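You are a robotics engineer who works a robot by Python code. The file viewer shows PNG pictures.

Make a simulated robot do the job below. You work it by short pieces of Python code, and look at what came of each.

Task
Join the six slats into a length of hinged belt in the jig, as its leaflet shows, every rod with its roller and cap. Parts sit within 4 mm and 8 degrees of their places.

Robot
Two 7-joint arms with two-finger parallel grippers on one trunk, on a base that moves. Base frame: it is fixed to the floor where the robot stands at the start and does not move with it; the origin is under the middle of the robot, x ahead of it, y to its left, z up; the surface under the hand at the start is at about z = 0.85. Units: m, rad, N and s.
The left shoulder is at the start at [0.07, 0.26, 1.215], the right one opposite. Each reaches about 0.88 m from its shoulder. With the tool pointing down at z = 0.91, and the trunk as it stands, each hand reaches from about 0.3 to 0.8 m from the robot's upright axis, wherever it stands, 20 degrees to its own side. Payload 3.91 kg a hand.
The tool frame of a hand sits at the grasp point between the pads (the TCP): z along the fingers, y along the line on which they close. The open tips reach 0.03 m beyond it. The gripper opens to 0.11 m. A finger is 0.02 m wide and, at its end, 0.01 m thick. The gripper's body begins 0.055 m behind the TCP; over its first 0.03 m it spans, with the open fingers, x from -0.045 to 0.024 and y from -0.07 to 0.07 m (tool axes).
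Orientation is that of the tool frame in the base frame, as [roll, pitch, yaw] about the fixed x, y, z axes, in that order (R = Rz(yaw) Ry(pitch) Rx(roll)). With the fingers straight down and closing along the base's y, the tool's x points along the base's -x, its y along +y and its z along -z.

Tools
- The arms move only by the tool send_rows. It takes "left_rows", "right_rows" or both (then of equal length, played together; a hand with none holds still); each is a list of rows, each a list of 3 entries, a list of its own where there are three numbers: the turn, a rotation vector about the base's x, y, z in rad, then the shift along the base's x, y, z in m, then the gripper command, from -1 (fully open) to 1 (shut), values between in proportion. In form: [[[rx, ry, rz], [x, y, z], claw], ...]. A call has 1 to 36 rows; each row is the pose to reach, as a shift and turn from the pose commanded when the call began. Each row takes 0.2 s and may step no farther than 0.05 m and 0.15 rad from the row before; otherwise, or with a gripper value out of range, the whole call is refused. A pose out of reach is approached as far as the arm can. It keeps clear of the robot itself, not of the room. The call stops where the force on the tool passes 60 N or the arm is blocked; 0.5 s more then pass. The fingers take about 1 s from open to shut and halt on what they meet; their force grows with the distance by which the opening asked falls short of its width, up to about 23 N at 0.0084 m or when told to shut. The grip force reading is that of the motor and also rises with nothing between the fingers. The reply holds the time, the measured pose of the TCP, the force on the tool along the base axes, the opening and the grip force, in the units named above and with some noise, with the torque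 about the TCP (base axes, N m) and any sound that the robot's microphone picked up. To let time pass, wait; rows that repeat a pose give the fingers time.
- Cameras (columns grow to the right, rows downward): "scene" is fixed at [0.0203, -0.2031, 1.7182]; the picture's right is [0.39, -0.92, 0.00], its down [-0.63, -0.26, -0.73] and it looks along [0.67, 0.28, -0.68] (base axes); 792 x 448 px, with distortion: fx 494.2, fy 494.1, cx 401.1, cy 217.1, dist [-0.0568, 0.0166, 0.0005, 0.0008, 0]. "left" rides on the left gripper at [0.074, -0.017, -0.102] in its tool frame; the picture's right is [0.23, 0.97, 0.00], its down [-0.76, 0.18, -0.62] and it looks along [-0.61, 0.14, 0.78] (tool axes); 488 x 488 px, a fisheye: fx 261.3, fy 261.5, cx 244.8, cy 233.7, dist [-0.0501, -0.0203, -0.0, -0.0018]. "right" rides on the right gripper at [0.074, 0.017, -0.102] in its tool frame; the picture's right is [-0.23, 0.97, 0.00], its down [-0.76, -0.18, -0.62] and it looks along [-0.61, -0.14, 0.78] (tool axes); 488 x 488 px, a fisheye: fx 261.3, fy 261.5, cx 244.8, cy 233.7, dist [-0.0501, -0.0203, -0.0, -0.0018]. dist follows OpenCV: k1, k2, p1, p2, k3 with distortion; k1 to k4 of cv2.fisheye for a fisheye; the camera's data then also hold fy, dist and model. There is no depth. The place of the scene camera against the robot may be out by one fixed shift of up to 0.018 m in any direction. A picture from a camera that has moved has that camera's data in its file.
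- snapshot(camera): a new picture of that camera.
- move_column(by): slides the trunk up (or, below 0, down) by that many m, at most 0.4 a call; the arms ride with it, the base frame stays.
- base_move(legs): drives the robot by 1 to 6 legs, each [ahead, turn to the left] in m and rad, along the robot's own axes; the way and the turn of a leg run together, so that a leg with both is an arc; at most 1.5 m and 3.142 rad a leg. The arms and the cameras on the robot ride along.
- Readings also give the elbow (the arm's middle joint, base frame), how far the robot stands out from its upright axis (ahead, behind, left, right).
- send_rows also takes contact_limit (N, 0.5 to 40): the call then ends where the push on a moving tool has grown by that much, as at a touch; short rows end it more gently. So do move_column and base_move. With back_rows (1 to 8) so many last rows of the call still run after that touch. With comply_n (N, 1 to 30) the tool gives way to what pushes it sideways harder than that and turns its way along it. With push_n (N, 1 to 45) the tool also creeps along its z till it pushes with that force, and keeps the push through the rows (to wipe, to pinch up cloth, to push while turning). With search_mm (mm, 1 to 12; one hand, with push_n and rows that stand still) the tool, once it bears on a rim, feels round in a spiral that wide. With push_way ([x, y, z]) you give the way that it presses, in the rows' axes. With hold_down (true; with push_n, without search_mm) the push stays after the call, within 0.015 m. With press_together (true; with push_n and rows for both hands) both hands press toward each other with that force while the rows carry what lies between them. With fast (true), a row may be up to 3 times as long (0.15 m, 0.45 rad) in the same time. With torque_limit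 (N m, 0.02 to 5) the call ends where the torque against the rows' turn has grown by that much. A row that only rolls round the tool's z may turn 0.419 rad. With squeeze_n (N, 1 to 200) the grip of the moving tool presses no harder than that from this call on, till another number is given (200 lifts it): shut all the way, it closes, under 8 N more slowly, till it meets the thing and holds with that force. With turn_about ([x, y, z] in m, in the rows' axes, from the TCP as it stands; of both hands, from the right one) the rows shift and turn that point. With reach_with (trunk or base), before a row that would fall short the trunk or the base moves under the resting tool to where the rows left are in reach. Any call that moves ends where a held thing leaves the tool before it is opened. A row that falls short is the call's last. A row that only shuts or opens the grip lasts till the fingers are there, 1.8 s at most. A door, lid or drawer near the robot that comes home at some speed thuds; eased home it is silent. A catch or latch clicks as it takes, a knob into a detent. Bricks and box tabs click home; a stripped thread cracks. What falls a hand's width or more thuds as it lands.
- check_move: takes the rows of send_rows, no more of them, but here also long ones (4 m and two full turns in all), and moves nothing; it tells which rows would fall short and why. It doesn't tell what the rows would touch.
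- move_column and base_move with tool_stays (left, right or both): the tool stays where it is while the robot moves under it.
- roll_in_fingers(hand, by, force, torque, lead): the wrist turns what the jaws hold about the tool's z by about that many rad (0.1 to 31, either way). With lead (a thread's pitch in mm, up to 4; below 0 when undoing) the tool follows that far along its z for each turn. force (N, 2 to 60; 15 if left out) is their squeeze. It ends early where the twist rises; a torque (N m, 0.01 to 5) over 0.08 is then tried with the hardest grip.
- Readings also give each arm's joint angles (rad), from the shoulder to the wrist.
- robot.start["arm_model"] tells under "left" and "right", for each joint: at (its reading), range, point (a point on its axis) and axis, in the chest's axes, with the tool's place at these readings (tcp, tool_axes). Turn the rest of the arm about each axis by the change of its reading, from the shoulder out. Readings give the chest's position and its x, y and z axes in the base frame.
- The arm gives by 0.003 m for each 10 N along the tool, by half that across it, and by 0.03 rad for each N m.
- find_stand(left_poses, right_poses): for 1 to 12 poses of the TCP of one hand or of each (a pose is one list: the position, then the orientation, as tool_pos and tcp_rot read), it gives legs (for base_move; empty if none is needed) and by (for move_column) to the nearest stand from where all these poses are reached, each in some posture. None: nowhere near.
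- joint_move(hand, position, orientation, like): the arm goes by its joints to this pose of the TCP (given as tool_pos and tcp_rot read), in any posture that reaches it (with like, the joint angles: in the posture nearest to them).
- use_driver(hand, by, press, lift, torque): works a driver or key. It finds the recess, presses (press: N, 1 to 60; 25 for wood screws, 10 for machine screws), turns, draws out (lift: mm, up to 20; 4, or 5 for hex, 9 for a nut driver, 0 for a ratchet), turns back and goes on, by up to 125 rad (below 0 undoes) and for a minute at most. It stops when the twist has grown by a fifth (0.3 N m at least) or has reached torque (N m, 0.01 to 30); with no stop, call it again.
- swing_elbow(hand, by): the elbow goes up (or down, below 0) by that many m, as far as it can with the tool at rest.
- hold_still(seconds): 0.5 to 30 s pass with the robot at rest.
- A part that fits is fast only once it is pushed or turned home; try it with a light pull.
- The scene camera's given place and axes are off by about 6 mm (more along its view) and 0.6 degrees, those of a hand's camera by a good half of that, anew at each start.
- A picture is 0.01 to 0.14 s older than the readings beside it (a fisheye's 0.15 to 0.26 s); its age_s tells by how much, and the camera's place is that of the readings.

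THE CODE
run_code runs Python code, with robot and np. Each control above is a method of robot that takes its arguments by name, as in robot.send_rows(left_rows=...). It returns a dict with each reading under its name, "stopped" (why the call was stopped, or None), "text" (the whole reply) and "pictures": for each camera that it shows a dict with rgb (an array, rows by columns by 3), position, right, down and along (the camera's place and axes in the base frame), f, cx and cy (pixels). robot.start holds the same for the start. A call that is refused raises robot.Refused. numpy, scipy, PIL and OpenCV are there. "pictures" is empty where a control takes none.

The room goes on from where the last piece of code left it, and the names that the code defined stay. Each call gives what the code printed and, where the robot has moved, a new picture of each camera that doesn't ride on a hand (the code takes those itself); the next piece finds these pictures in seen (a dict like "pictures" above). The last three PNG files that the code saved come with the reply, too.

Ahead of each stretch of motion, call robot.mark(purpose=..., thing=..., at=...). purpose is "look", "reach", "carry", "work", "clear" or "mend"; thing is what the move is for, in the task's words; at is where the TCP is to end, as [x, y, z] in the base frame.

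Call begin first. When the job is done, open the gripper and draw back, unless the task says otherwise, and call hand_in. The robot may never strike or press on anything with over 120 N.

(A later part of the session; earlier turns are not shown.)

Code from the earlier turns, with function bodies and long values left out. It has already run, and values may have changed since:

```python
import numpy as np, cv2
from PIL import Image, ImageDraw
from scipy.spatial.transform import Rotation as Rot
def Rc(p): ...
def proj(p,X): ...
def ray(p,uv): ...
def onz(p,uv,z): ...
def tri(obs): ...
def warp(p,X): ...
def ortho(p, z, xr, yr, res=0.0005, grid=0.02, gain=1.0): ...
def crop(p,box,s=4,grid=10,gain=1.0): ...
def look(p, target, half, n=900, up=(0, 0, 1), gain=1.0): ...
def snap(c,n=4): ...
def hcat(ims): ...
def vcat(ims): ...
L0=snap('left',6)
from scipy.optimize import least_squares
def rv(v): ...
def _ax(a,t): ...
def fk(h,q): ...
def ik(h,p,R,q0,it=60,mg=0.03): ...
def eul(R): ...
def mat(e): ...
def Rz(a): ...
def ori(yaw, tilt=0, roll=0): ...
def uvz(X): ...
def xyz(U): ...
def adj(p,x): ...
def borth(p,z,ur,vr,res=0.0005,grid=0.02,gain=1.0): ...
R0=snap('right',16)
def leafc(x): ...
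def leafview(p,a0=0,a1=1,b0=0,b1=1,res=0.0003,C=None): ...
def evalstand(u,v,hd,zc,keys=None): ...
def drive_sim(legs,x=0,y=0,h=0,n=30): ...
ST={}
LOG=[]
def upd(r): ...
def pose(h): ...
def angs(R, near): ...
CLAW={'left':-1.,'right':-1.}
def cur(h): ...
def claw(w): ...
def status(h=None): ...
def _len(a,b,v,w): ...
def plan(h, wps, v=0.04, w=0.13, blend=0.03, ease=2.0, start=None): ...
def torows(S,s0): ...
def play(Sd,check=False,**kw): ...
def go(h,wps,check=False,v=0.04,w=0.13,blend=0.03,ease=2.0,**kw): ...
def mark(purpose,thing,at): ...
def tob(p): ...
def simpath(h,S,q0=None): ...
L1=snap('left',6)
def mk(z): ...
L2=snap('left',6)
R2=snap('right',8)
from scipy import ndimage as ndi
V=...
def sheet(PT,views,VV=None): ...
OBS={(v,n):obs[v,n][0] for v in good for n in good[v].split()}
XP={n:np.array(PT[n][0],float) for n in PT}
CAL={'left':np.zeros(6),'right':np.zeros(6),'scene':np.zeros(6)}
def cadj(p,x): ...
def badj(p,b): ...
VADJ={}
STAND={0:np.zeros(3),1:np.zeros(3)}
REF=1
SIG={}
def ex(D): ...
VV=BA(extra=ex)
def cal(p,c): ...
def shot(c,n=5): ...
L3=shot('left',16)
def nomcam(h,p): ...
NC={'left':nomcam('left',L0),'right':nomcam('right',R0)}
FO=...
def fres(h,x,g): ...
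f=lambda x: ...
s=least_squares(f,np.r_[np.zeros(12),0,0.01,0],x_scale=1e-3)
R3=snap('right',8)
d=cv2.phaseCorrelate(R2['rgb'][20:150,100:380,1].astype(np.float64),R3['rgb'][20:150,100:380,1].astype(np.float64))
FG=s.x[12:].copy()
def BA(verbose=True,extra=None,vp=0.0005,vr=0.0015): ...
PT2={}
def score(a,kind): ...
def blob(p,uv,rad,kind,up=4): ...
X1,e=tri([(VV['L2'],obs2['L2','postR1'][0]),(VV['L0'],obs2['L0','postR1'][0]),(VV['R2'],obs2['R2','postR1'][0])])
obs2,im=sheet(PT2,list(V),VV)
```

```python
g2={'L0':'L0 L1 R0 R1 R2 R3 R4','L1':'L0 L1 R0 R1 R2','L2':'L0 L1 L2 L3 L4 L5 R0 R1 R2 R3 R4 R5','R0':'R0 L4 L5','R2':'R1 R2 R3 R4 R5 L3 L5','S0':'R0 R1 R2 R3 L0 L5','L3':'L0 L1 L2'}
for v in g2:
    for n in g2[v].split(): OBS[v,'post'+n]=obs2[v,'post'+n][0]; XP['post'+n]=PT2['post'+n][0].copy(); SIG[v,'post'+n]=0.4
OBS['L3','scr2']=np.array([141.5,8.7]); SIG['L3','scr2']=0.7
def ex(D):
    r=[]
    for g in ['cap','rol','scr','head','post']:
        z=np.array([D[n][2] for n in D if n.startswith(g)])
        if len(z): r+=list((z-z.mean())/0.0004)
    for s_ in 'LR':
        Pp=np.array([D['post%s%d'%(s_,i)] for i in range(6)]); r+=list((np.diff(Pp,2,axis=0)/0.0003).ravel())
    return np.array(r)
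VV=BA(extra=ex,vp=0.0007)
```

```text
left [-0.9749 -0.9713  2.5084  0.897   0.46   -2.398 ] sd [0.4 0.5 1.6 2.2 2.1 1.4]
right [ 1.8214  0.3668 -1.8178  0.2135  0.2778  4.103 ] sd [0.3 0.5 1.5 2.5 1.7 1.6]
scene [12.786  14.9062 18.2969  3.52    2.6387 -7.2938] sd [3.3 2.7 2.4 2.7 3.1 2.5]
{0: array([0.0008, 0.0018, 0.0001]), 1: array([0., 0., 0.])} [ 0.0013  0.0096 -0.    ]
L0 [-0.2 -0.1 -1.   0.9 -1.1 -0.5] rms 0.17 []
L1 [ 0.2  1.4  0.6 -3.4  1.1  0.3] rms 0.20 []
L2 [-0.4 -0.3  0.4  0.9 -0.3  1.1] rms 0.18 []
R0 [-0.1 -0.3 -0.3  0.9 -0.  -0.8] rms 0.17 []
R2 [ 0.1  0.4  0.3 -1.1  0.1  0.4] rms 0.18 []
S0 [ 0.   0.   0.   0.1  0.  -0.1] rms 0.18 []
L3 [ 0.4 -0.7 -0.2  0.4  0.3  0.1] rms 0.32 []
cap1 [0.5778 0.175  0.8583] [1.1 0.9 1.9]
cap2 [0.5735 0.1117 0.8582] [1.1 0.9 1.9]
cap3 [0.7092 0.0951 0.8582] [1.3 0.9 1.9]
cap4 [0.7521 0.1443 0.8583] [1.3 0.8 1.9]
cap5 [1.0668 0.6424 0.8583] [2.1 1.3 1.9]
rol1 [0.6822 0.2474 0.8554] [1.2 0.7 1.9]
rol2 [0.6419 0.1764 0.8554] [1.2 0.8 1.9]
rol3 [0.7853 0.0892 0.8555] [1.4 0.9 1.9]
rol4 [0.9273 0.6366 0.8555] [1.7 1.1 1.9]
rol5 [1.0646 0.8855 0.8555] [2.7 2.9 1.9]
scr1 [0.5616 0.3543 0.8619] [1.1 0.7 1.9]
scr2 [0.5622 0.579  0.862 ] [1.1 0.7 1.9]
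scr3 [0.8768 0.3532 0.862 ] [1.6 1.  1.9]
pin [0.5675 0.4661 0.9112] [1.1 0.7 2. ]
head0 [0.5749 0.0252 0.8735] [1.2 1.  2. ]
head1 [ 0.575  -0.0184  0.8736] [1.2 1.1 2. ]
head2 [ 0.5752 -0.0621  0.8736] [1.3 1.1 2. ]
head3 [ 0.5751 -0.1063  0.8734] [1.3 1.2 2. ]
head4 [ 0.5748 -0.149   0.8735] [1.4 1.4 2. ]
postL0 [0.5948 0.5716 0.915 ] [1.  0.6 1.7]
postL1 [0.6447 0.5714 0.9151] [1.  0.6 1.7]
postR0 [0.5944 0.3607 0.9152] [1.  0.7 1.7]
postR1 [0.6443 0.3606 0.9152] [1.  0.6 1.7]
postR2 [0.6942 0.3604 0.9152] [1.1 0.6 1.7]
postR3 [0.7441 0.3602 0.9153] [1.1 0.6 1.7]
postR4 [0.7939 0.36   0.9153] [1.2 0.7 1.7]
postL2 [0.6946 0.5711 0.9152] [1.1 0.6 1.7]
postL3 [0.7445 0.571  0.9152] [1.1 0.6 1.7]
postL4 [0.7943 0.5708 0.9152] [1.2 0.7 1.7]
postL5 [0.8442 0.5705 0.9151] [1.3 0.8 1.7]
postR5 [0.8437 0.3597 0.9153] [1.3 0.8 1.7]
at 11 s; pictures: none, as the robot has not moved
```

```python
src4 = r'''
ZT=0.85
SD=dict(L=0.202,P=0.05,Wp=0.035,rk=0.006,hp=0.002,tp=0.003,lk=0.039,c2=0.0405,hw=0.02,Ww=0.024,tw=0.002)
def box(a0,a1,b0,b1,h0,h1): return np.array([[a,b,h] for a in (a0,a1) for b in (b0,b1) for h in (h0,h1)],float)
_an=np.linspace(0,2*np.pi,24,endpoint=False)
def cyl(a0,a1,b,h,r): return np.array([[a,b+r*np.cos(t),h+r*np.sin(t)] for a in (a0,a1) for t in _an])
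def slat_parts(d,cleat=False):
    # local: a along, b toward the three-knuckle edge, h up from the knuckles' axis
    L=d['L']/2; P=d['P']/2; W=d['Wp']/2; o=[box(-L,L,-W,W,d['hp']-d['tp'],d['hp'])]
    for c,b in [(-L+d['lk']/2,P),(0,P),(L-d['lk']/2,P),(-d['c2'],-P),(d['c2'],-P)]:
        o.append(cyl(c-d['lk']/2,c+d['lk']/2,b,0,d['rk'])); o.append(box(c-d['lk']/2,c+d['lk']/2,0,b*0.85,d['hp']-d['tp'],d['hp']))
    for s in (-1,1):
        o.append(np.array([[a,sb*w,h] for a in (s*L,s*(L-d['tw'])) for sb in (-1,1) for w,h in ((W,d['hp']),(d['Ww']/2,d['hw']))]))
    if cleat: o.append(box(-d['Lc']/2,d['Lc']/2,-d['Wc']/2,d['Wc']/2,0,d['hc']))
    return o
def slatR(ang,pa=0,pb=0):
    # ang: heading (deg) of the +b axis in the bench frame (0 = as in the jig)
    return Rz(np.radians(ang))@np.array([[0,1,0],[-1,0,0],[0,0,1.]])@rv(np.radians([pa,pb,0]))
def finger_parts(T,w,m=0.002):
    Rt=ori(*T[3:6]); o=[]
    for s in (-1,1):
        o+=[box(-0.01-m,0.01+m,s*(w/2+0.001-m),s*(w/2+0.011+m),-0.06,0.03+m),box(-0.011-m,0.011+m,s*(w/2+0.001-m),s*(w/2+0.018+m),-0.06,0.008+m)]
    o.append(box(-0.045,0.021+m,-0.075,0.075,-0.08,-0.055+m))
    return [x@Rt.T+T[:3] for x in o]
class View:
    # a virtual pinhole picture about 'target', from a calibrated picture p
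    def __init__(s,p,target,hx,hy,res,ax=None):
        s.p=p; s.c=p['position']; t=np.array(target,float); a=t-s.c; s.D=np.linalg.norm(a); a/=s.D
        r=np.array([0,-1.,0] if ax is None else ax,float); r-=a*(a@r); r/=np.linalg.norm(r); s.R=np.stack([r,np.cross(a,r),a],1)
        s.res=res; s.nx=int(hx/res); s.ny=int(hy/res)
        X=t+(np.arange(-s.nx,s.nx+1)*res)[None,:,None]*r+(np.arange(-s.ny,s.ny+1)*res)[:,None,None]*s.R[:,1]
        s.uv=proj(p,X).astype(np.float32); s.img=cv2.remap(np.asarray(p['rgb'],np.float32),s.uv[...,0],s.uv[...,1],cv2.INTER_CUBIC)
        s.px=s.D/p['f']/res; H,W=p['rgb'].shape[:2]
        s.ok=(s.uv[...,0]>2)&(s.uv[...,0]<W-3)&(s.uv[...,1]>2)&(s.uv[...,1]<H-3)
        if p['model']=='fisheye': s.ok&=np.hypot(s.uv[...,0]-p['cx'],s.uv[...,1]-p['cy'])<252
        if 'tool' in p: s.ok&=s.mask(finger_parts(p['tool'],p['w']),1)<0.5
    def P(s,X):
        c=(np.asarray(X)-s.c)@s.R; z=np.maximum(c[...,2:],0.005); return c[...,:2]/z*s.D/s.res+[s.nx,s.ny]
    def back(s,xy):
        d=s.R@np.r_[(np.array(xy,float)-[s.nx,s.ny])*s.res,s.D]; return d/np.linalg.norm(d)
    def mask(s,parts,ss=3):
        m=np.zeros(((2*s.ny+1)*ss,(2*s.nx+1)*ss),np.uint8)
        for X in parts:
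            q=np.clip((s.P(X)+0.5)*ss-0.5,-3e4,3e4); hl=cv2.convexHull(q.astype(np.float32))
            cv2.fillConvexPoly(m,np.round(hl*16).astype(np.int32),255,cv2.LINE_8,4)
        return cv2.resize(m,(2*s.nx+1,2*s.ny+1),interpolation=cv2.INTER_AREA).astype(np.float32)/255
    def show(s,parts=None,sc=1,gain=1.3,col=(255,0,0),pts=None,each=False):
        a=(255*(s.img.clip(0,255)/255)**(1/gain)).astype(np.uint8); a=cv2.resize(a,None,fx=sc,fy=sc,interpolation=cv2.INTER_CUBIC)
        if parts is not None:
            for pp in ([[x] for x in parts] if each else [parts]):
                m=cv2.resize(s.mask(pp),a.shape[1::-1],interpolation=cv2.INTER_LINEAR)>0.5; e=m^ndi.binary_erosion(m)
                a[e]=(0.35*a[e]+0.65*np.array(col)).astype(np.uint8)
        if pts is not None:
            for q in s.P(np.array(pts).reshape(-1,3)):
                q=np.round((q+0.5)*sc-0.5).astype(int); cv2.drawMarker(a,(int(q[0]),int(q[1])),(0,255,255),cv2.MARKER_CROSS,7,1)
        return Image.fromarray(a)
def chroma(a,kind):
    a=a.clip(1,255)
    if kind=='wood': return np.log(a[...,0]+8)-np.log(a[...,2]+8)
    if kind=='green': return np.log(a[...,1]+8)-np.log(a[...,0]+8)
def silfit(jobs,x0,steps,prior=None,band=5,iters=3,blur=1.0,verbose=True):
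    # jobs: (View, parts_fn(x), score image, extra ok mask); the picture is explained as local foreground/background mixed by the model's mask
    x=np.array(x0,float); steps=np.array(steps,float); x00=x.copy()
    for it in range(iters):
        prep=[]
        for vw,fn,sc,ok in jobs:
            m=vw.mask(fn(x))>0.5; ok=vw.ok if ok is None else vw.ok&ok
            di=ndi.distance_transform_edt(m)/vw.px; do=ndi.distance_transform_edt(~m)/vw.px
            def loc(w):
                w=w.astype(np.float32); g=lambda z,k: cv2.GaussianBlur(z,(0,0),k*vw.px)
                gl=np.median(sc[w>0]) if sc.ndim==2 else np.median(sc[w>0],0)
                if sc.ndim==3: return (g(sc*w[...,None],4)+0.01*gl)/(g(w,4)[...,None]+0.01)
                return (g(sc*w,4)+0.01*gl)/(g(w,4)+0.01)
            fg=loc((di>1.8)&(di<6)&ok); bg=loc((do>2)&(do<7)&ok)
            if sc.ndim==3: d=fg-bg; n2=(d*d).sum(-1); al=((sc-bg)*d).sum(-1)/(n2+1e-9); wt=np.sqrt(n2)
            else: al=(sc-bg)/(fg-bg+1e-9); wt=np.abs(fg-bg)
            sel=ok&(np.maximum(di,do)<band); wt=np.minimum(wt/np.median(wt[sel]),1.2)
            prep.append((vw,fn,sel,al.clip(-0.1,1.1)[sel],wt[sel]/vw.px))
        def f(y):
            xx=x+y*steps; r=[(cv2.GaussianBlur(vw.mask(fn(xx)),(0,0),blur*vw.px)[sel]-al)*wt for vw,fn,sel,al,wt in prep]
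            if prior is not None: r.append((xx-x00)/np.array(prior)*0.5)
            return np.concatenate(r)
        y=np.zeros(len(x))
        for k in range(4):
            r0=f(y); J=np.stack([(f(y+e)-f(y-e))/2 for e in np.eye(len(x))],1)
            dy=-np.linalg.solve(J.T@J+1e-6*np.eye(len(x)),J.T@r0); y+=np.clip(dy,-12,12)
            if np.abs(dy).max()<0.1: break
        x=x+y*steps
    if verbose: print('silfit rms',np.sqrt(np.mean(f(0*y)**2)).round(4),'sd',np.sqrt(np.diag(np.linalg.inv(J.T@J+1e-9*np.eye(len(x)))))*steps*0.3)
    return x
def slat_at(x,d=None,cleat=False):
    d=d or SD; R=slatR(*x[3:]); return [q@R.T+x[:3] for q in slat_parts(d,cleat)]
'''
open('f.py','w').write(src4); exec(src4)
P3=dict(VV['L3']); P3['w']=0.08; P3['tool']=cur('left'); P2=dict(VV['L2']); P2['w']=0.11; P2['tool']=np.array([0.7197,0.5683,1.1399,0.19,0,0])
vA=View(P3,[0.675,0.667,0.856],0.125,0.045,0.0003,ax=[1,0,0]); vB=View(P3,[0.693,0.83,0.856],0.125,0.045,0.0003,ax=[0,1,0])
vA2=View(P2,[0.675,0.667,0.856],0.125,0.045,0.0005,ax=[1,0,0]); vB2=View(P2,[0.693,0.83,0.856],0.125,0.045,0.0005,ax=[0,1,0])
ks=['L','P','Wp','rk','hp','lk','c2','hw','Ww']
def dd(x): d=dict(SD); d.update(zip(ks,x[7:])); return d
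fA=lambda x: slat_at(np.r_[x[0],x[1],x[6],x[2]],dd(x)); fB=lambda x: slat_at(np.r_[x[3],x[4],x[6],x[5]],dd(x))
x0=np.r_[0.675,0.667,90,0.694,0.832,1.5,0.856,[SD[k] for k in ks]]
st=np.r_[2e-4,2e-4,0.2,2e-4,2e-4,0.2,2e-4,[2e-4]*len(ks)]
x=silfit([(v_,f_,chroma(v_.img,'wood'),None) for v_,f_ in [(vA,fA),(vB,fB),(vA2,fA),(vB2,fB)]],x0,st,iters=3); print(x[:7],dd(x))
vcat([vA.show(fA(x),1.8),vB.show(fB(x),1.8)]).save('a.png'); vcat([vA2.show(fA(x),2.5),vB2.show(fB(x),2.5)]).save('b.png')
```

```text
silfit rms 0.0261 sd [0.0001 0.     0.0157 0.0001 0.0001 0.0331 0.0001 0.0001 0.0001 0.     0.0001 0.0001 0.0001 0.0001 0.0005 0.0004]
[ 0.6726  0.6655 90.1041  0.6909  0.8289  1.8669  0.8577] {'L': np.float64(0.1986575088058082), 'P': np.float64(0.049759316155945824), 'Wp': np.float64(0.03530343787572977), 'rk': np.float64(0.006314589935036318), 'hp': np.float64(0.001869176237527905), 'tp': 0.003, 'lk': np.float64(0.03847080756656976), 'c2': np.float64(0.03996971702903874), 'hw': np.float64(0.023359383749283195), 'Ww': np.float64(0.02038946283882621), 'tw': 0.002}
at 11 s; pictures: a.png, b.png
```

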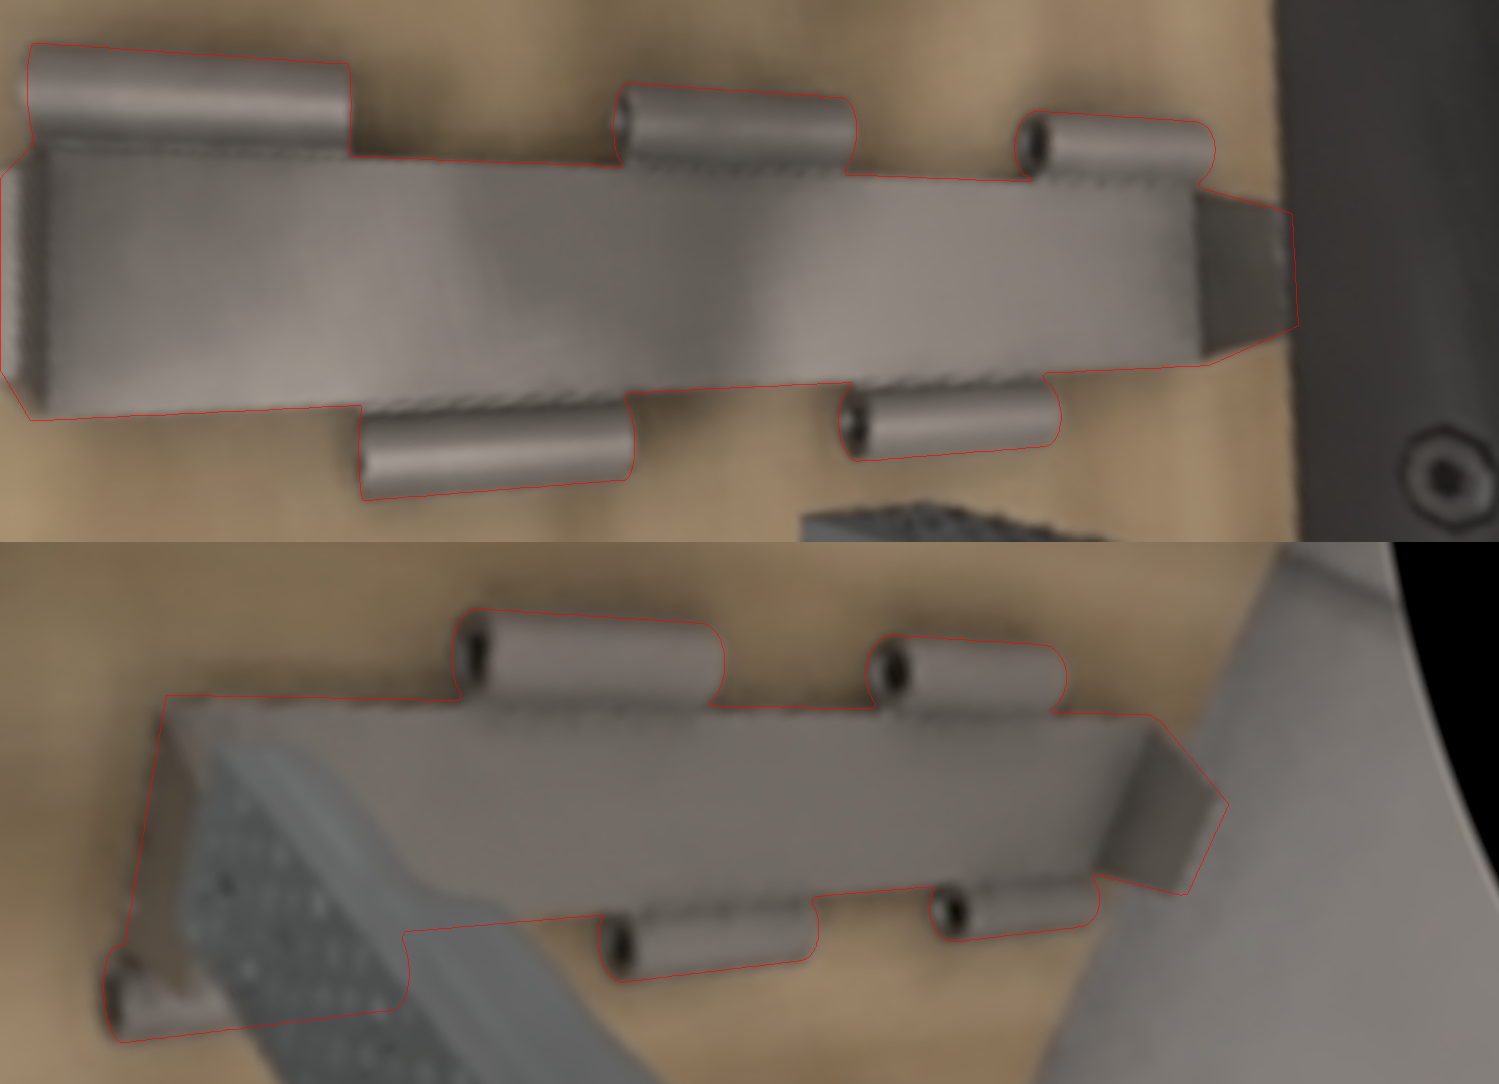

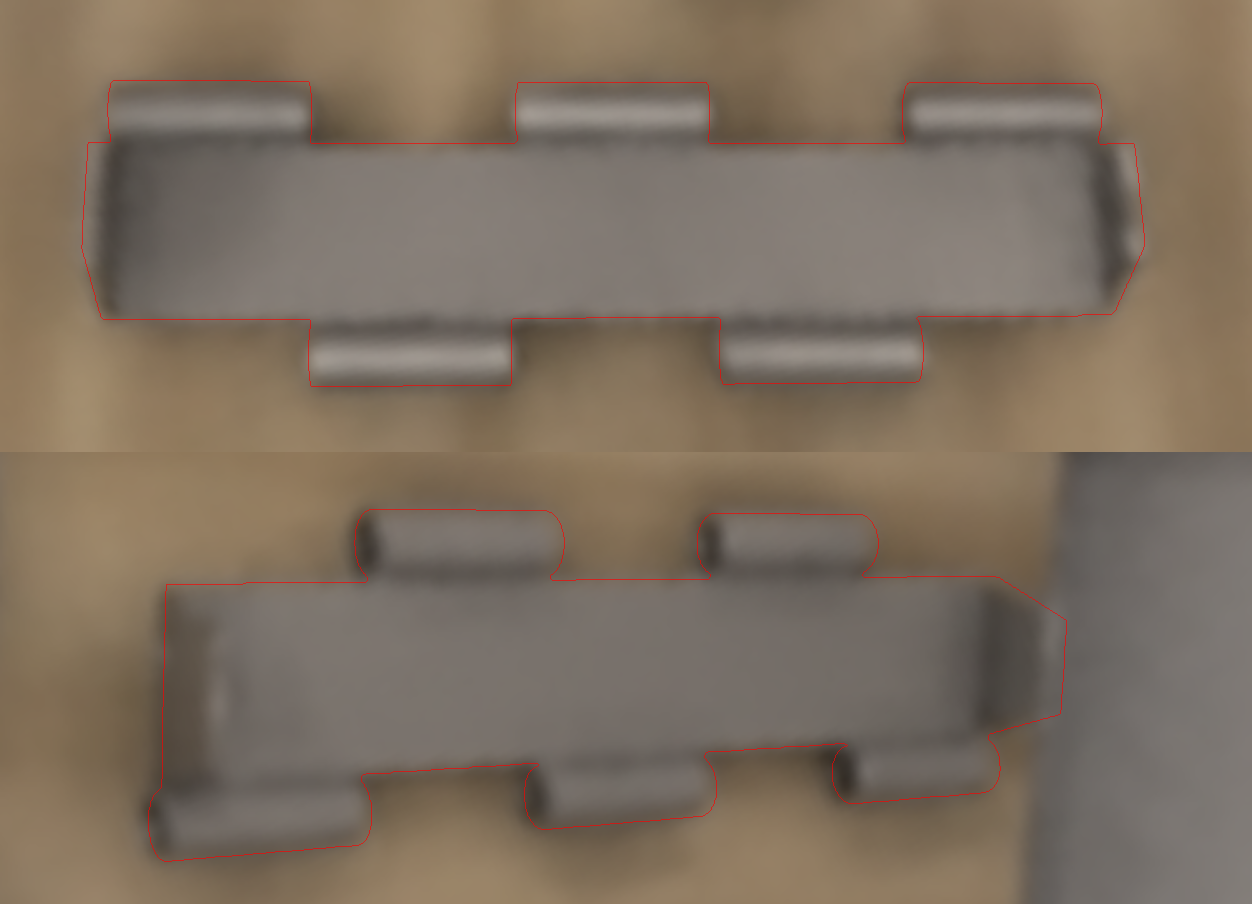

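```python
SD=dd(x); SD.update(hw=0.022,P=0.05,c2=0.04,L=0.1993,lk=0.0386,Wp=0.0353,rk=0.0063,hp=0.0016); xA=np.r_[x[0],x[1],x[6],x[2]]; xB=np.r_[x[3],x[4],x[6],x[5]]
hcat([ortho(P3,0.905,(0.55,0.80),(0.50,0.60),res=0.00022,grid=0.01,gain=1.4),ortho(P2,0.905,(0.55,0.80),(0.50,0.60),res=0.00022,grid=0.01,gain=1.4),ortho(VV['R2'],0.905,(0.55,0.80),(0.34,0.44),res=0.00022,grid=0.01,gain=1.4)]).save('a.png')
vj=View(P3,[0.66,0.566,0.9],0.08,0.03,0.00012,ax=[1,0,0]); vj.show(None,1,1.6).save('b.png')
```

```text
at 11 s; pictures: a.png, b.png
```

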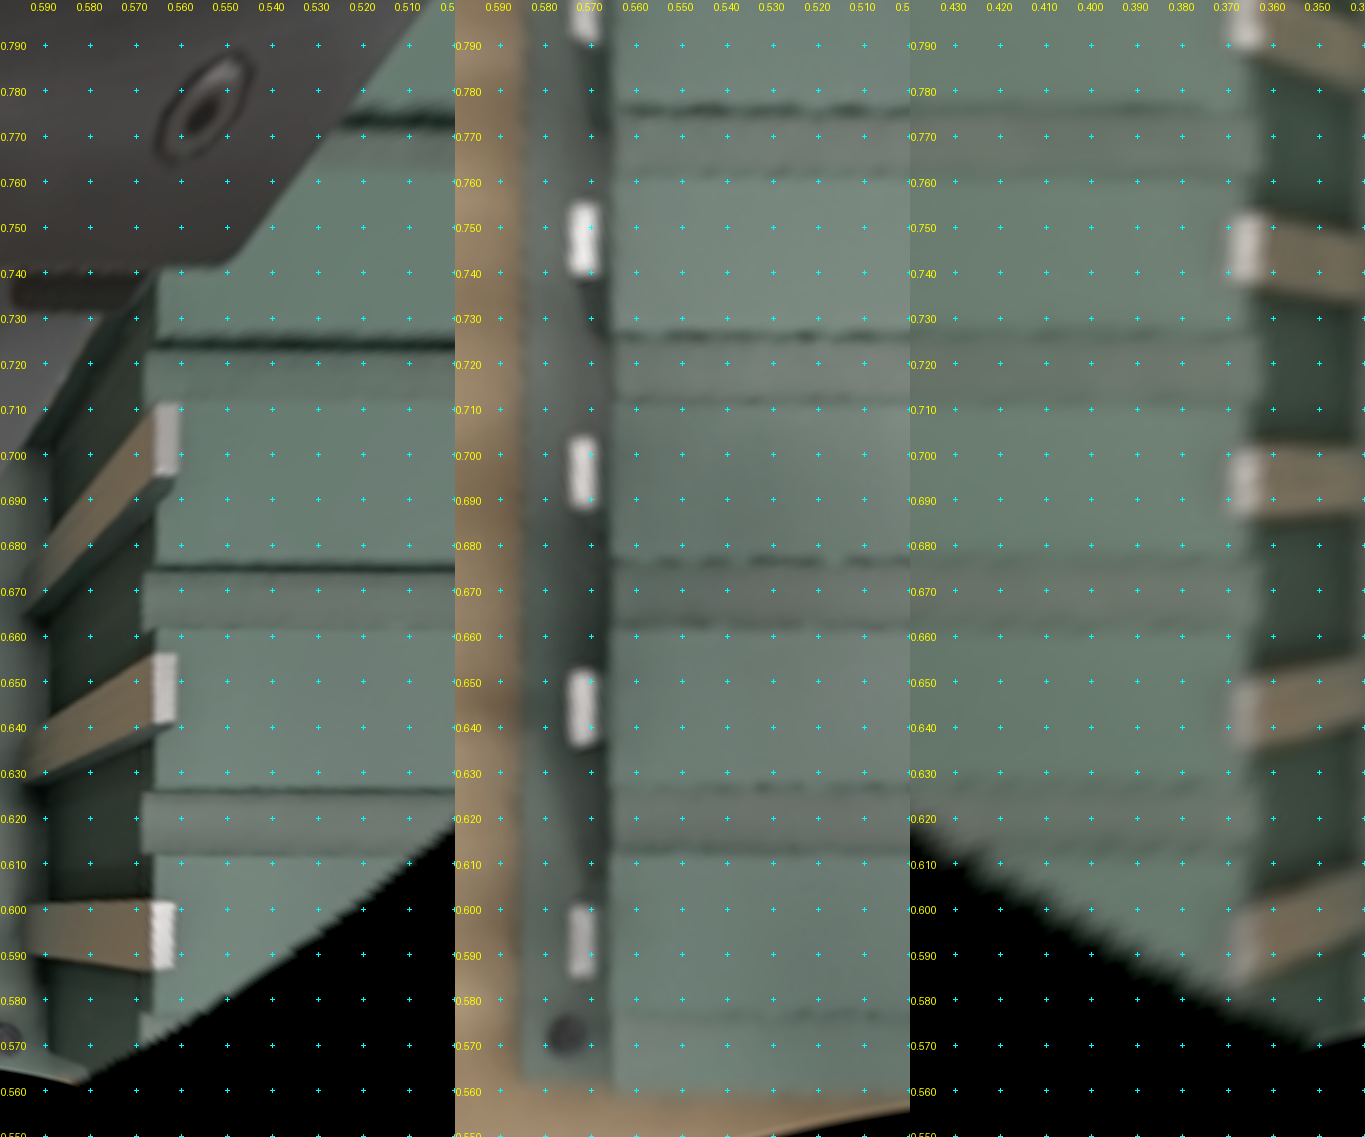

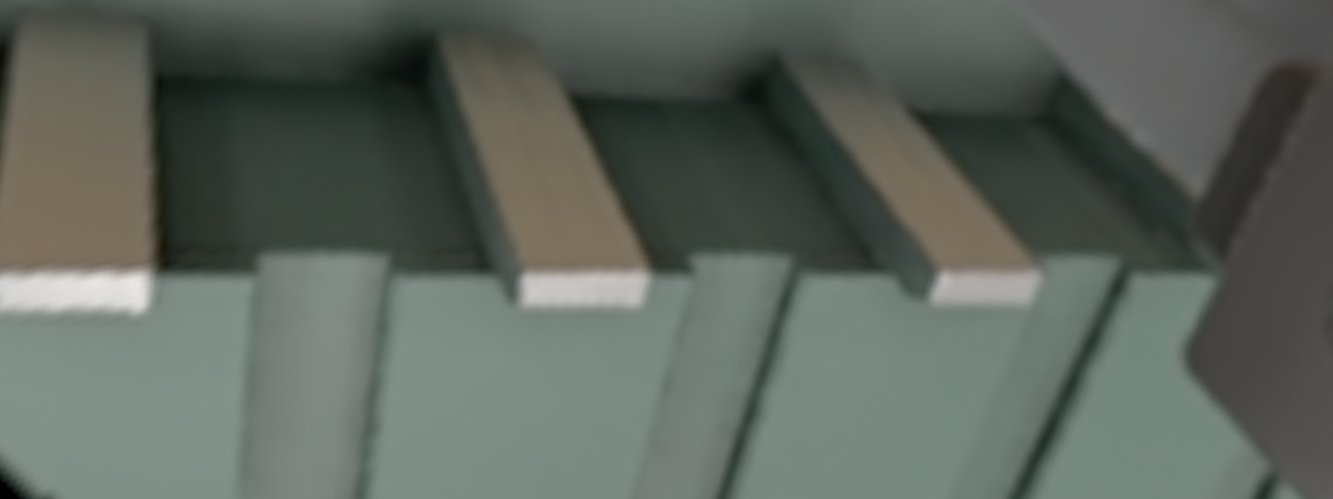

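```python
src5 = r'''
def mount(h): return cadj(NC[h],CAL[h])
def cam_at(h,T):
    m=mount(h); R=ori(*T[3:6]); q=dict(m); q['position']=T[:3]+R@m['position']
    for k in ['right','down','along']: q[k]=R@m[k]
    return q
def tool_of(h,p,m=None):
    m=m or mount(h); R=Rc(p)@Rc(m).T; return np.r_[p['position']-R@m['position'],angs(R,BEL[h][3])]
def meas(h):
    p,R=pose(h); a=np.r_[p,angs(R,BEL[h][3])]
    b=tool_of(h,tob(robot.snapshot(camera=h)['pictures'][h]),NC[h]); return (a+b)/2
def cur(h): return BEL[h].copy()
def shot(c,n=5):
    p=snap(c,n)
    if c=='scene': return cadj(tob(p),CAL[c])
    q=cam_at(c,BEL[c]); q.update(rgb=p['rgb'],raw=tob(p),cam=c,tool=cur(c),w=ST[c+'_grip_width']); return q
def play(Sd,check=False,gain=None,**kw):
    n=max(len(S) for S in Sd.values()); Sd={h:np.vstack([S]+[S[-1:]]*(n-len(S))) for h,S in Sd.items()}
    s0={h:cur(h) for h in Sd}; k=int(np.ceil(n/36)); cuts=np.linspace(0,n,k+1).round().astype(int)
    if check:
        idx=np.unique(np.linspace(0,n-1,min(n,36)).round().astype(int))
        return robot.check_move(**{h+'_rows':torows(S[idx],s0[h]) for h,S in Sd.items()})
    for a,b in zip(cuts[:-1],cuts[1:]):
        r=upd(robot.send_rows(**{h+'_rows':torows(S[a:b],s0[h]) for h,S in Sd.items()},**kw))
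        for h,S in Sd.items(): s0[h]=S[b-1,:6]; CLAW[h]=float(S[b-1,6])
        if r['stopped']: print('STOPPED',r['stopped']); break
    for h in Sd:
        far=np.linalg.norm(s0[h][:3]-BEL[h][:3])>0.09 or np.abs(s0[h][3:]-BEL[h][3:]).max()>15
        BEL[h]=s0[h].copy(); d=meas(h)-BEL[h]; DEV[h]=d
        g=1.0 if (r['stopped'] or 'push_n' in kw or 'comply_n' in kw) else (0.5 if far else 0.0)
        if gain is not None and not r['stopped']: g=gain
        if g<1 and (np.linalg.norm(d[:3])>0.004 or np.abs(d[3:]).max()>1): print('OFF',h,d)
        BEL[h]=BEL[h]+g*d
    ex_=[l for l in r['text'].split('\n') if not l.startswith(('clock','left_','right_','left joints','right joints','trunk travel','robot x','stands out','chest '))]
    if ex_: print(' | '.join(ex_))
    return r
def status(h=None):
    for k in ([h] if h else ['left','right']):
        print(k,np.round(cur(k),4),'dev',np.round(DEV[k][:3]*1000,1),np.round(DEV[k][3:],2),'w',ST[k+'_grip_width'],'ff',ST[k+'_finger_force'],'F',np.round(uvz(ST[k+'_contact_force']),1),'T',np.round(uvz(ST[k+'_wrist_torque']),2),'\n   q',np.round(ST[k+'_joint angles'],2),'elbow',np.round(uvz(ST[k+'_elbow']),3))
    print('   t',ST['clock'],'stopped',ST['stopped'],'chest',np.round(uvz(ST['chest position']),3),'out',ST['stands out'])
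def grip(h,c,**kw):
    return play({h:np.array([np.r_[cur(h),c]])},gain=0,**kw)
'''
BEL={'left':cur('left'),'right':cur('right')}; DEV={'left':np.zeros(6),'right':np.zeros(6)}
open('b.py','w').write(src5); exec(src5)
print(BEL['left'],meas('left')); BEL['left']=tool_of('left',VV['L3']); print(BEL['left']); BEL['right']=meas('right')
ZK=0.857
def grasp_pose(xs_,a,b,dz,yaw):
    p=xs_[:3]+slatR(xs_[3])@[a,b,0]; return np.r_[p[:2],ZK+dz+0.03,yaw,0,0]
print(slatR(90))
gA=grasp_pose(xA,0.033,-0.0068,-0.0035,xA[3]-90); print(gA)
o=simpath('left',plan('left',[np.r_[gA,claw(0.068)]])); print(o[-1][0],o[-1][1],o[-1][2][3])
```

```text
[ 0.6726  0.6738  0.9288  0.0181 -0.0573  0.1485] [ 0.6725  0.6741  0.9293  0.0444 -0.0224  0.1686]
[ 0.6716  0.6747  0.9296  0.0766 -0.0147  0.1975]
[[ 1.  0.  0.]
 [-0.  1.  0.]
 [ 0.  0.  1.]]
[0.7056 0.6588 0.8835 0.1041 0.     0.    ]
[ 1.8195  0.8439 -2.2318  1.9705 -1.0724 -0.0243  2.6359] 2.2358952029826758e-06 [0.5834 0.824  1.2627]
at 11 s; pictures: none, as the robot has not moved
```

```python
gA=grasp_pose(xA,0.034,-0.0068,-0.0035,xA[3]-90)
mark('reach','slat',gA)
r=go('left',[np.r_[gA+[0,0,0.024,0,0,0],claw(0.066),0.025],np.r_[gA,claw(0.064),0.012]],blend=0.012)
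La=shot('left',5)
r=grip('left',1.0); status('left')
Lb=shot('left',5)
v1=View(La,xA[:3],0.125,0.06,0.0003,ax=[1,0,0]); v2=View(Lb,xA[:3],0.125,0.06,0.0003,ax=[1,0,0])
vcat([v1.show(slat_at(xA),1.5),v2.show(slat_at(xA),1.5)]).save('a.png'); crop(Lb,(0,0,488,330),s=2,grid=20,gain=1.2).save('b.png')
```

```text
left [0.7066 0.6588 0.8835 0.1041 0.     0.    ] dev [ 0.6 -0.5 -1.4] [-0.06 -0.03 -0.3 ] w 0.0488 ff 23.1 F [ 0.3 -0.   1.7] T [ 0.1   0.07 -0.08] 
   q [ 1.74  0.87 -2.11  1.96 -1.14 -0.04  2.61] elbow [0.579 0.83  1.246]
   t 13.6 stopped None chest [0.249 0.296 1.217] out [0.575, 0.284, 0.613, 0.452]
at 14 s; pictures: scene, a.png, b.png
```

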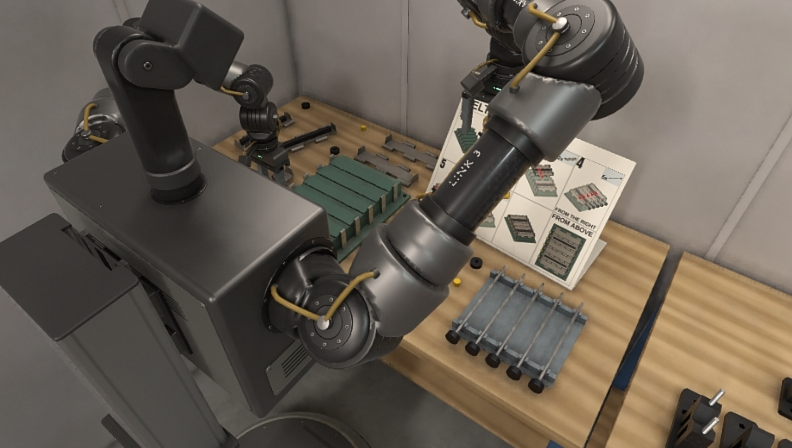

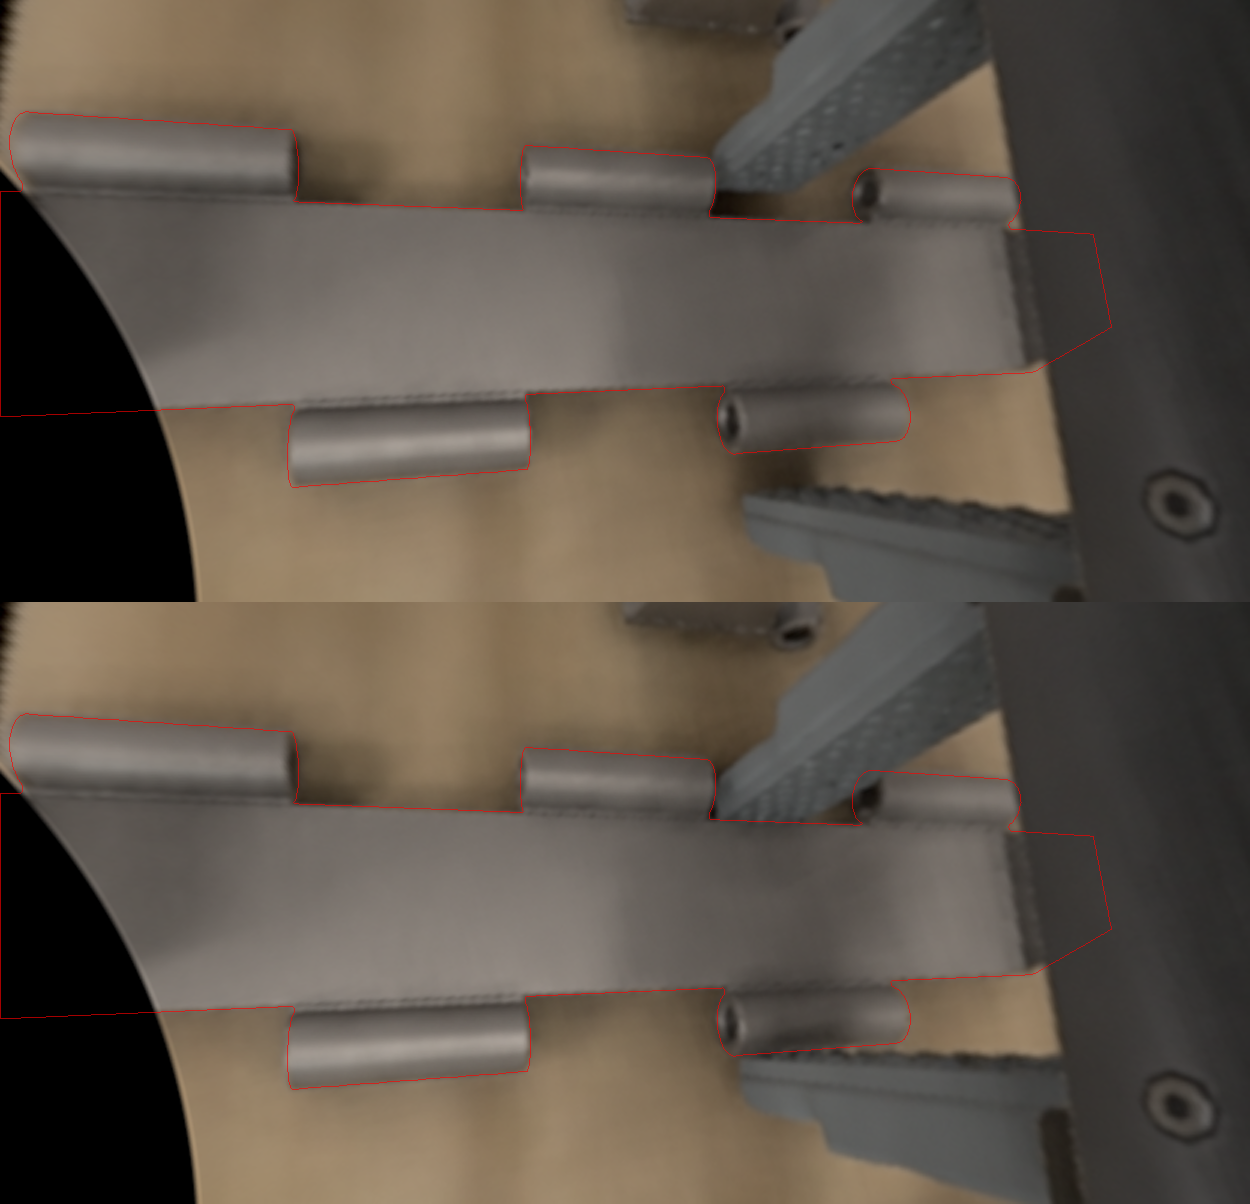

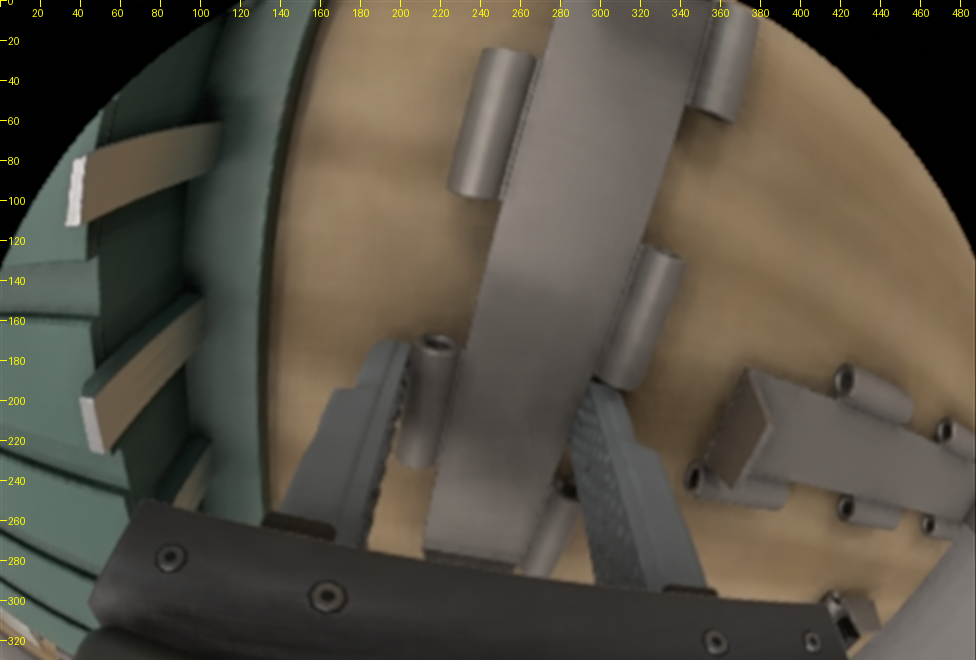

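```python
def fit_slat(p,x0,cleat=False,kind='wood',free=(0,1,3),res=0.0004,ok=None,verbose=False,iters=2):
    x0=np.r_[x0,np.zeros(6-len(x0))]; free=list(free)
    vw=View(p,x0[:3],0.125,0.06,res,ax=slatR(x0[3])[:,0])
    def full(y): z=x0.copy(); z[free]=y; return z
    st=np.array([2e-4,2e-4,3e-4,0.15,0.5,0.2])[free]
    sc=chroma(vw.img,kind) if kind!='lab' else np.stack([chroma(vw.img,'wood'),1.5*chroma(vw.img,'green')],-1)
    y=silfit([(vw,lambda y: slat_at(full(y),None,cleat),sc,ok(vw) if ok else None)],x0[free],st,iters=iters,verbose=verbose)
    return full(y),vw
def inhand(h,xs_):
    T=cur(h); R=ori(*T[3:6]); return R.T@(xs_[:3]-T[:3]),R.T@slatR(*xs_[3:])
def slat_from(T,ih):
    R=ori(*T[3:6]); M=R@ih[1]; N=M@np.array([[0,1,0],[-1,0,0],[0,0,1.]]).T
    ang=np.degrees(np.arctan2(N[1,0],N[0,0])); w=np.degrees(Rot.from_matrix(slatR(ang).T@M).as_rotvec())
    return np.r_[T[:3]+R@ih[0],ang+w[2],w[0],w[1]]
def tool_for(xs_,ih,near):
    R=slatR(*xs_[3:])@ih[1].T; return np.r_[xs_[:3]-R@ih[0],angs(R,near)]
JIG=dict(u0=0.5945,v0=0.4661,ang=-0.2,zk=0.9085)
def slot(i,J=None):
    J=J or JIG; d=Rz(np.radians(J['ang']))[:,0]*0.05*i; return np.array([J['u0']+d[0],J['v0']+d[1],J['zk'],J['ang']])
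xf,vw=fit_slat(Lb,xA,free=(0,1,2,3,4,5),verbose=True); print(xf)
xf,vw=fit_slat(Lb,np.r_[xA[:2],ZK,xA[3]]); print(xf)
IH=inhand('left',xf); print(IH)
pl=tool_for(slot(0),IH,-90); print(pl)
c=cur('left')
wps=[np.r_[c[:2],0.975,c[3:],1],np.r_[pl[:2],0.975,pl[3:],1],np.r_[pl[:2],pl[2]+0.016,pl[3:],1,0.02]]
o=simpath('left',plan('left',wps)); print(max(e for q,e,p in o),o[-1][0]); print(go('left',wps,check=True)['text'])
```

```text
silfit rms 0.0587 sd [0.     0.     0.     0.0182 0.128  0.0568]
[ 0.6722  0.6656  0.8578 90.1545  0.7981 -0.2311]
[ 0.6723  0.6658  0.857  90.1548  0.      0.    ]
(array([0.0342, 0.007 , 0.0265]), array([[-1.    ,  0.0009,  0.    ],
       [ 0.0009,  1.    ,  0.    ],
       [ 0.    ,  0.    , -1.    ]]))
[  0.5873   0.4319   0.935  -90.2506  -0.       0.    ]
0.0001640269214401311 [ 1.8289  0.2665 -1.9121  2.4484 -1.2067 -0.0427  2.1249]
every row is in reach
at 14 s; pictures: scene
```

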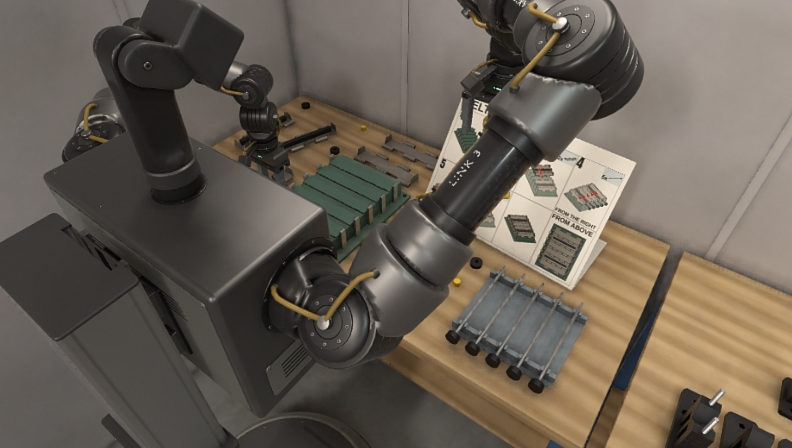

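```python
mark('carry','slat',pl)
r=go('left',[np.r_[c[:2],0.975,c[3:],1]],v=0.03); status('left')
Lc=shot('left',5); xg=slat_from(cur('left'),IH)
xf,vw=fit_slat(Lc,xg,free=(0,1,2,3,4,5),verbose=True); print(xg,xf)
vw.show(slat_at(xg),2).save('a.png')
```

```text
left [ 0.7068  0.6586  0.9753  0.1169  0.0281 -0.0188] dev [ 0.5 -0.4  0.6] [ 0.03  0.06 -0.04] w 0.0488 ff 22.9 F [ 0.1 -1.1 -2.3] T [-0.03 -0.11  0.04] 
   q [ 1.96  0.9  -2.06  2.04 -1.3   0.13  2.67] elbow [0.561 0.837 1.298]
   t 15.2 stopped None chest [0.249 0.297 1.215] out [0.575, 0.284, 0.617, 0.451]
silfit rms 0.0785 sd [0.     0.     0.0001 0.0176 0.1644 0.0633]
[ 0.6726  0.6656  0.9488 90.1675 -0.0188 -0.028 ] [ 0.6725  0.6654  0.9492 90.1758  1.2074 -0.3881]
at 15 s; pictures: scene, a.png
```

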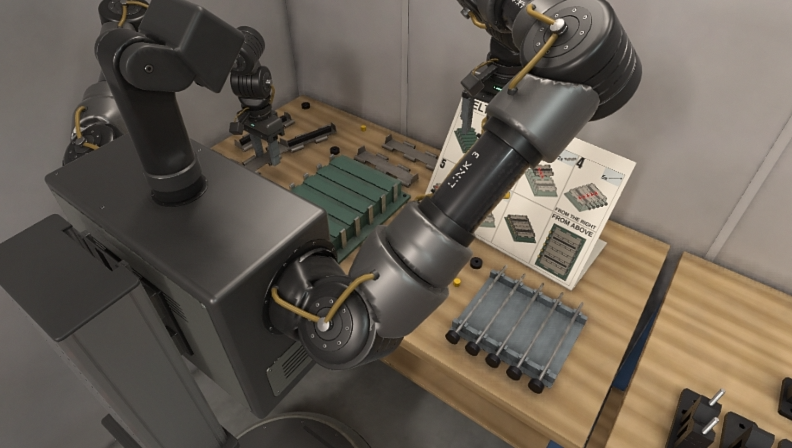

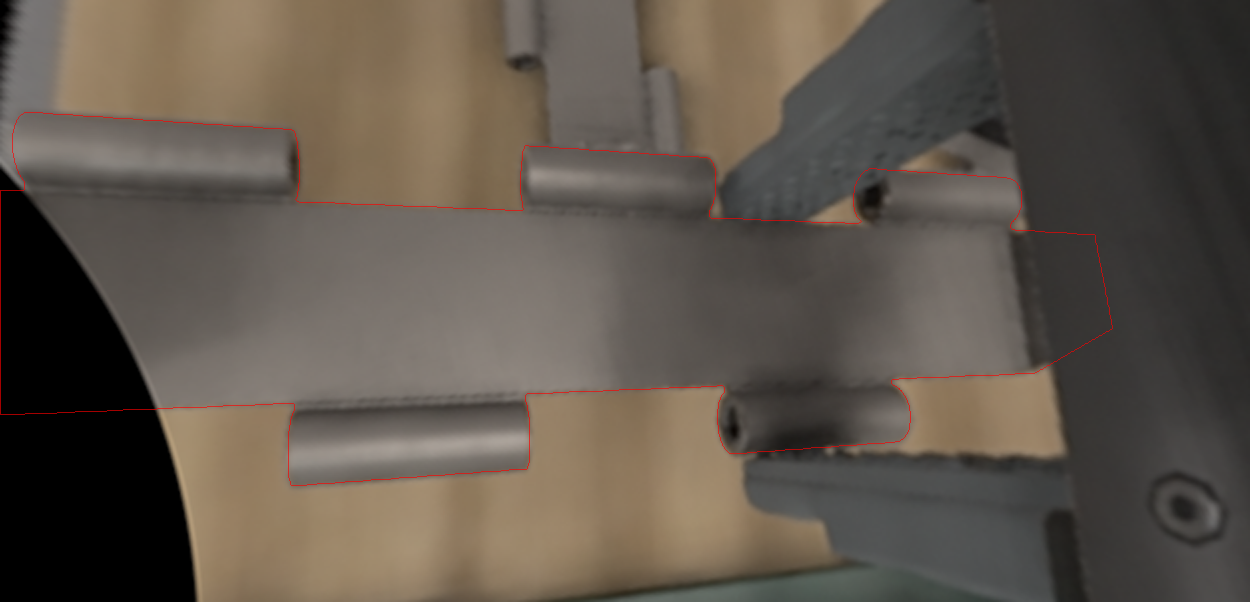

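```python
r=go('left',wps[1:],v=0.035,w=0.12); status('left')
Ld=shot('left',8); xg=slat_from(cur('left'),IH); print(xg)
JD=dict(zl=0.9047,wl=0.036,zp=0.9152,vp=0.1054,tp=0.004,wp=0.014)
def jig_lines(J):
    R=Rz(np.radians(J['ang'])); o=np.array([J['u0'],J['v0'],J['zk']-0.9085]); out=[]
    for i in range(6):
        out.append(box(0.05*i-0.018,0.05*i+0.018,-0.0998,0.0998,JD['zl'],JD['zl'])@R.T+o)
        for s in (-1,1): out.append(box(0.05*i-0.007,0.05*i+0.007,s*(JD['vp']-0.002),s*(JD['vp']+0.002),JD['zp'],JD['zp'])@R.T+o)
    return out
def over(p,parts,box_=(0,0,488,330),s=3,gain=1.2,pts=None):
    im=crop(p,box_,s=s,grid=20,gain=gain); d=ImageDraw.Draw(im); c_=p['position']
    for X in parts:
        ctr=X.mean(0); a=ctr-c_; a/=np.linalg.norm(a); e1=np.cross(a,[0.3,0.5,0.8]); e1/=np.linalg.norm(e1); e2=np.cross(a,e1)
        Y=X-c_; q=np.stack([Y@e1,Y@e2],1)/(Y@a)[:,None]; hl=cv2.convexHull(q.astype(np.float32),returnPoints=False).ravel()
        for i,j in zip(hl,np.roll(hl,1)):
            uv=(proj(p,X[i]+np.linspace(0,1,14)[:,None]*(X[j]-X[i]))-box_[:2])*s; d.line([tuple(z) for z in uv],fill=(255,40,40))
    if pts is not None:
        for q in (proj(p,np.array(pts).reshape(-1,3))-box_[:2])*s: d.line([q[0]-4,q[1],q[0]+4,q[1]],fill=(0,255,255)); d.line([q[0],q[1]-4,q[0],q[1]+4],fill=(0,255,255))
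    return im
over(Ld,jig_lines(JIG),pts=[XP['pin']]).save('a.png')
xf,vw=fit_slat(Ld,xg,kind='lab',free=(0,1,2,3,4,5),verbose=True); print(xf); vw.show(slat_at(xg),2).save('b.png')
```

```text
left [  0.5875   0.4317   0.9509 -90.386   -0.0084  -0.0866] dev [ 0.4 -0.3 -0.3] [-0.27 -0.02 -0.17] w 0.0488 ff 23.4 F [ 0.2  0.1 -3.6] T [-0.11  0.02  0.03] 
   q [ 1.83  0.27 -1.91  2.44 -1.21 -0.04  2.12] elbow [0.683 0.63  1.3  ]
   t 18.8 stopped None chest [0.25  0.296 1.217] out [0.575, 0.284, 0.412, 0.452]
[ 0.5947  0.4659  0.9244 -0.3354 -0.0866  0.0085]
silfit rms 0.0737 sd [0.     0.     0.0001 0.0192 0.1396 0.0579]
[ 0.5942  0.4661  0.926  -0.2877 -0.0327  0.4095]
at 19 s; pictures: scene, a.png, b.png
```

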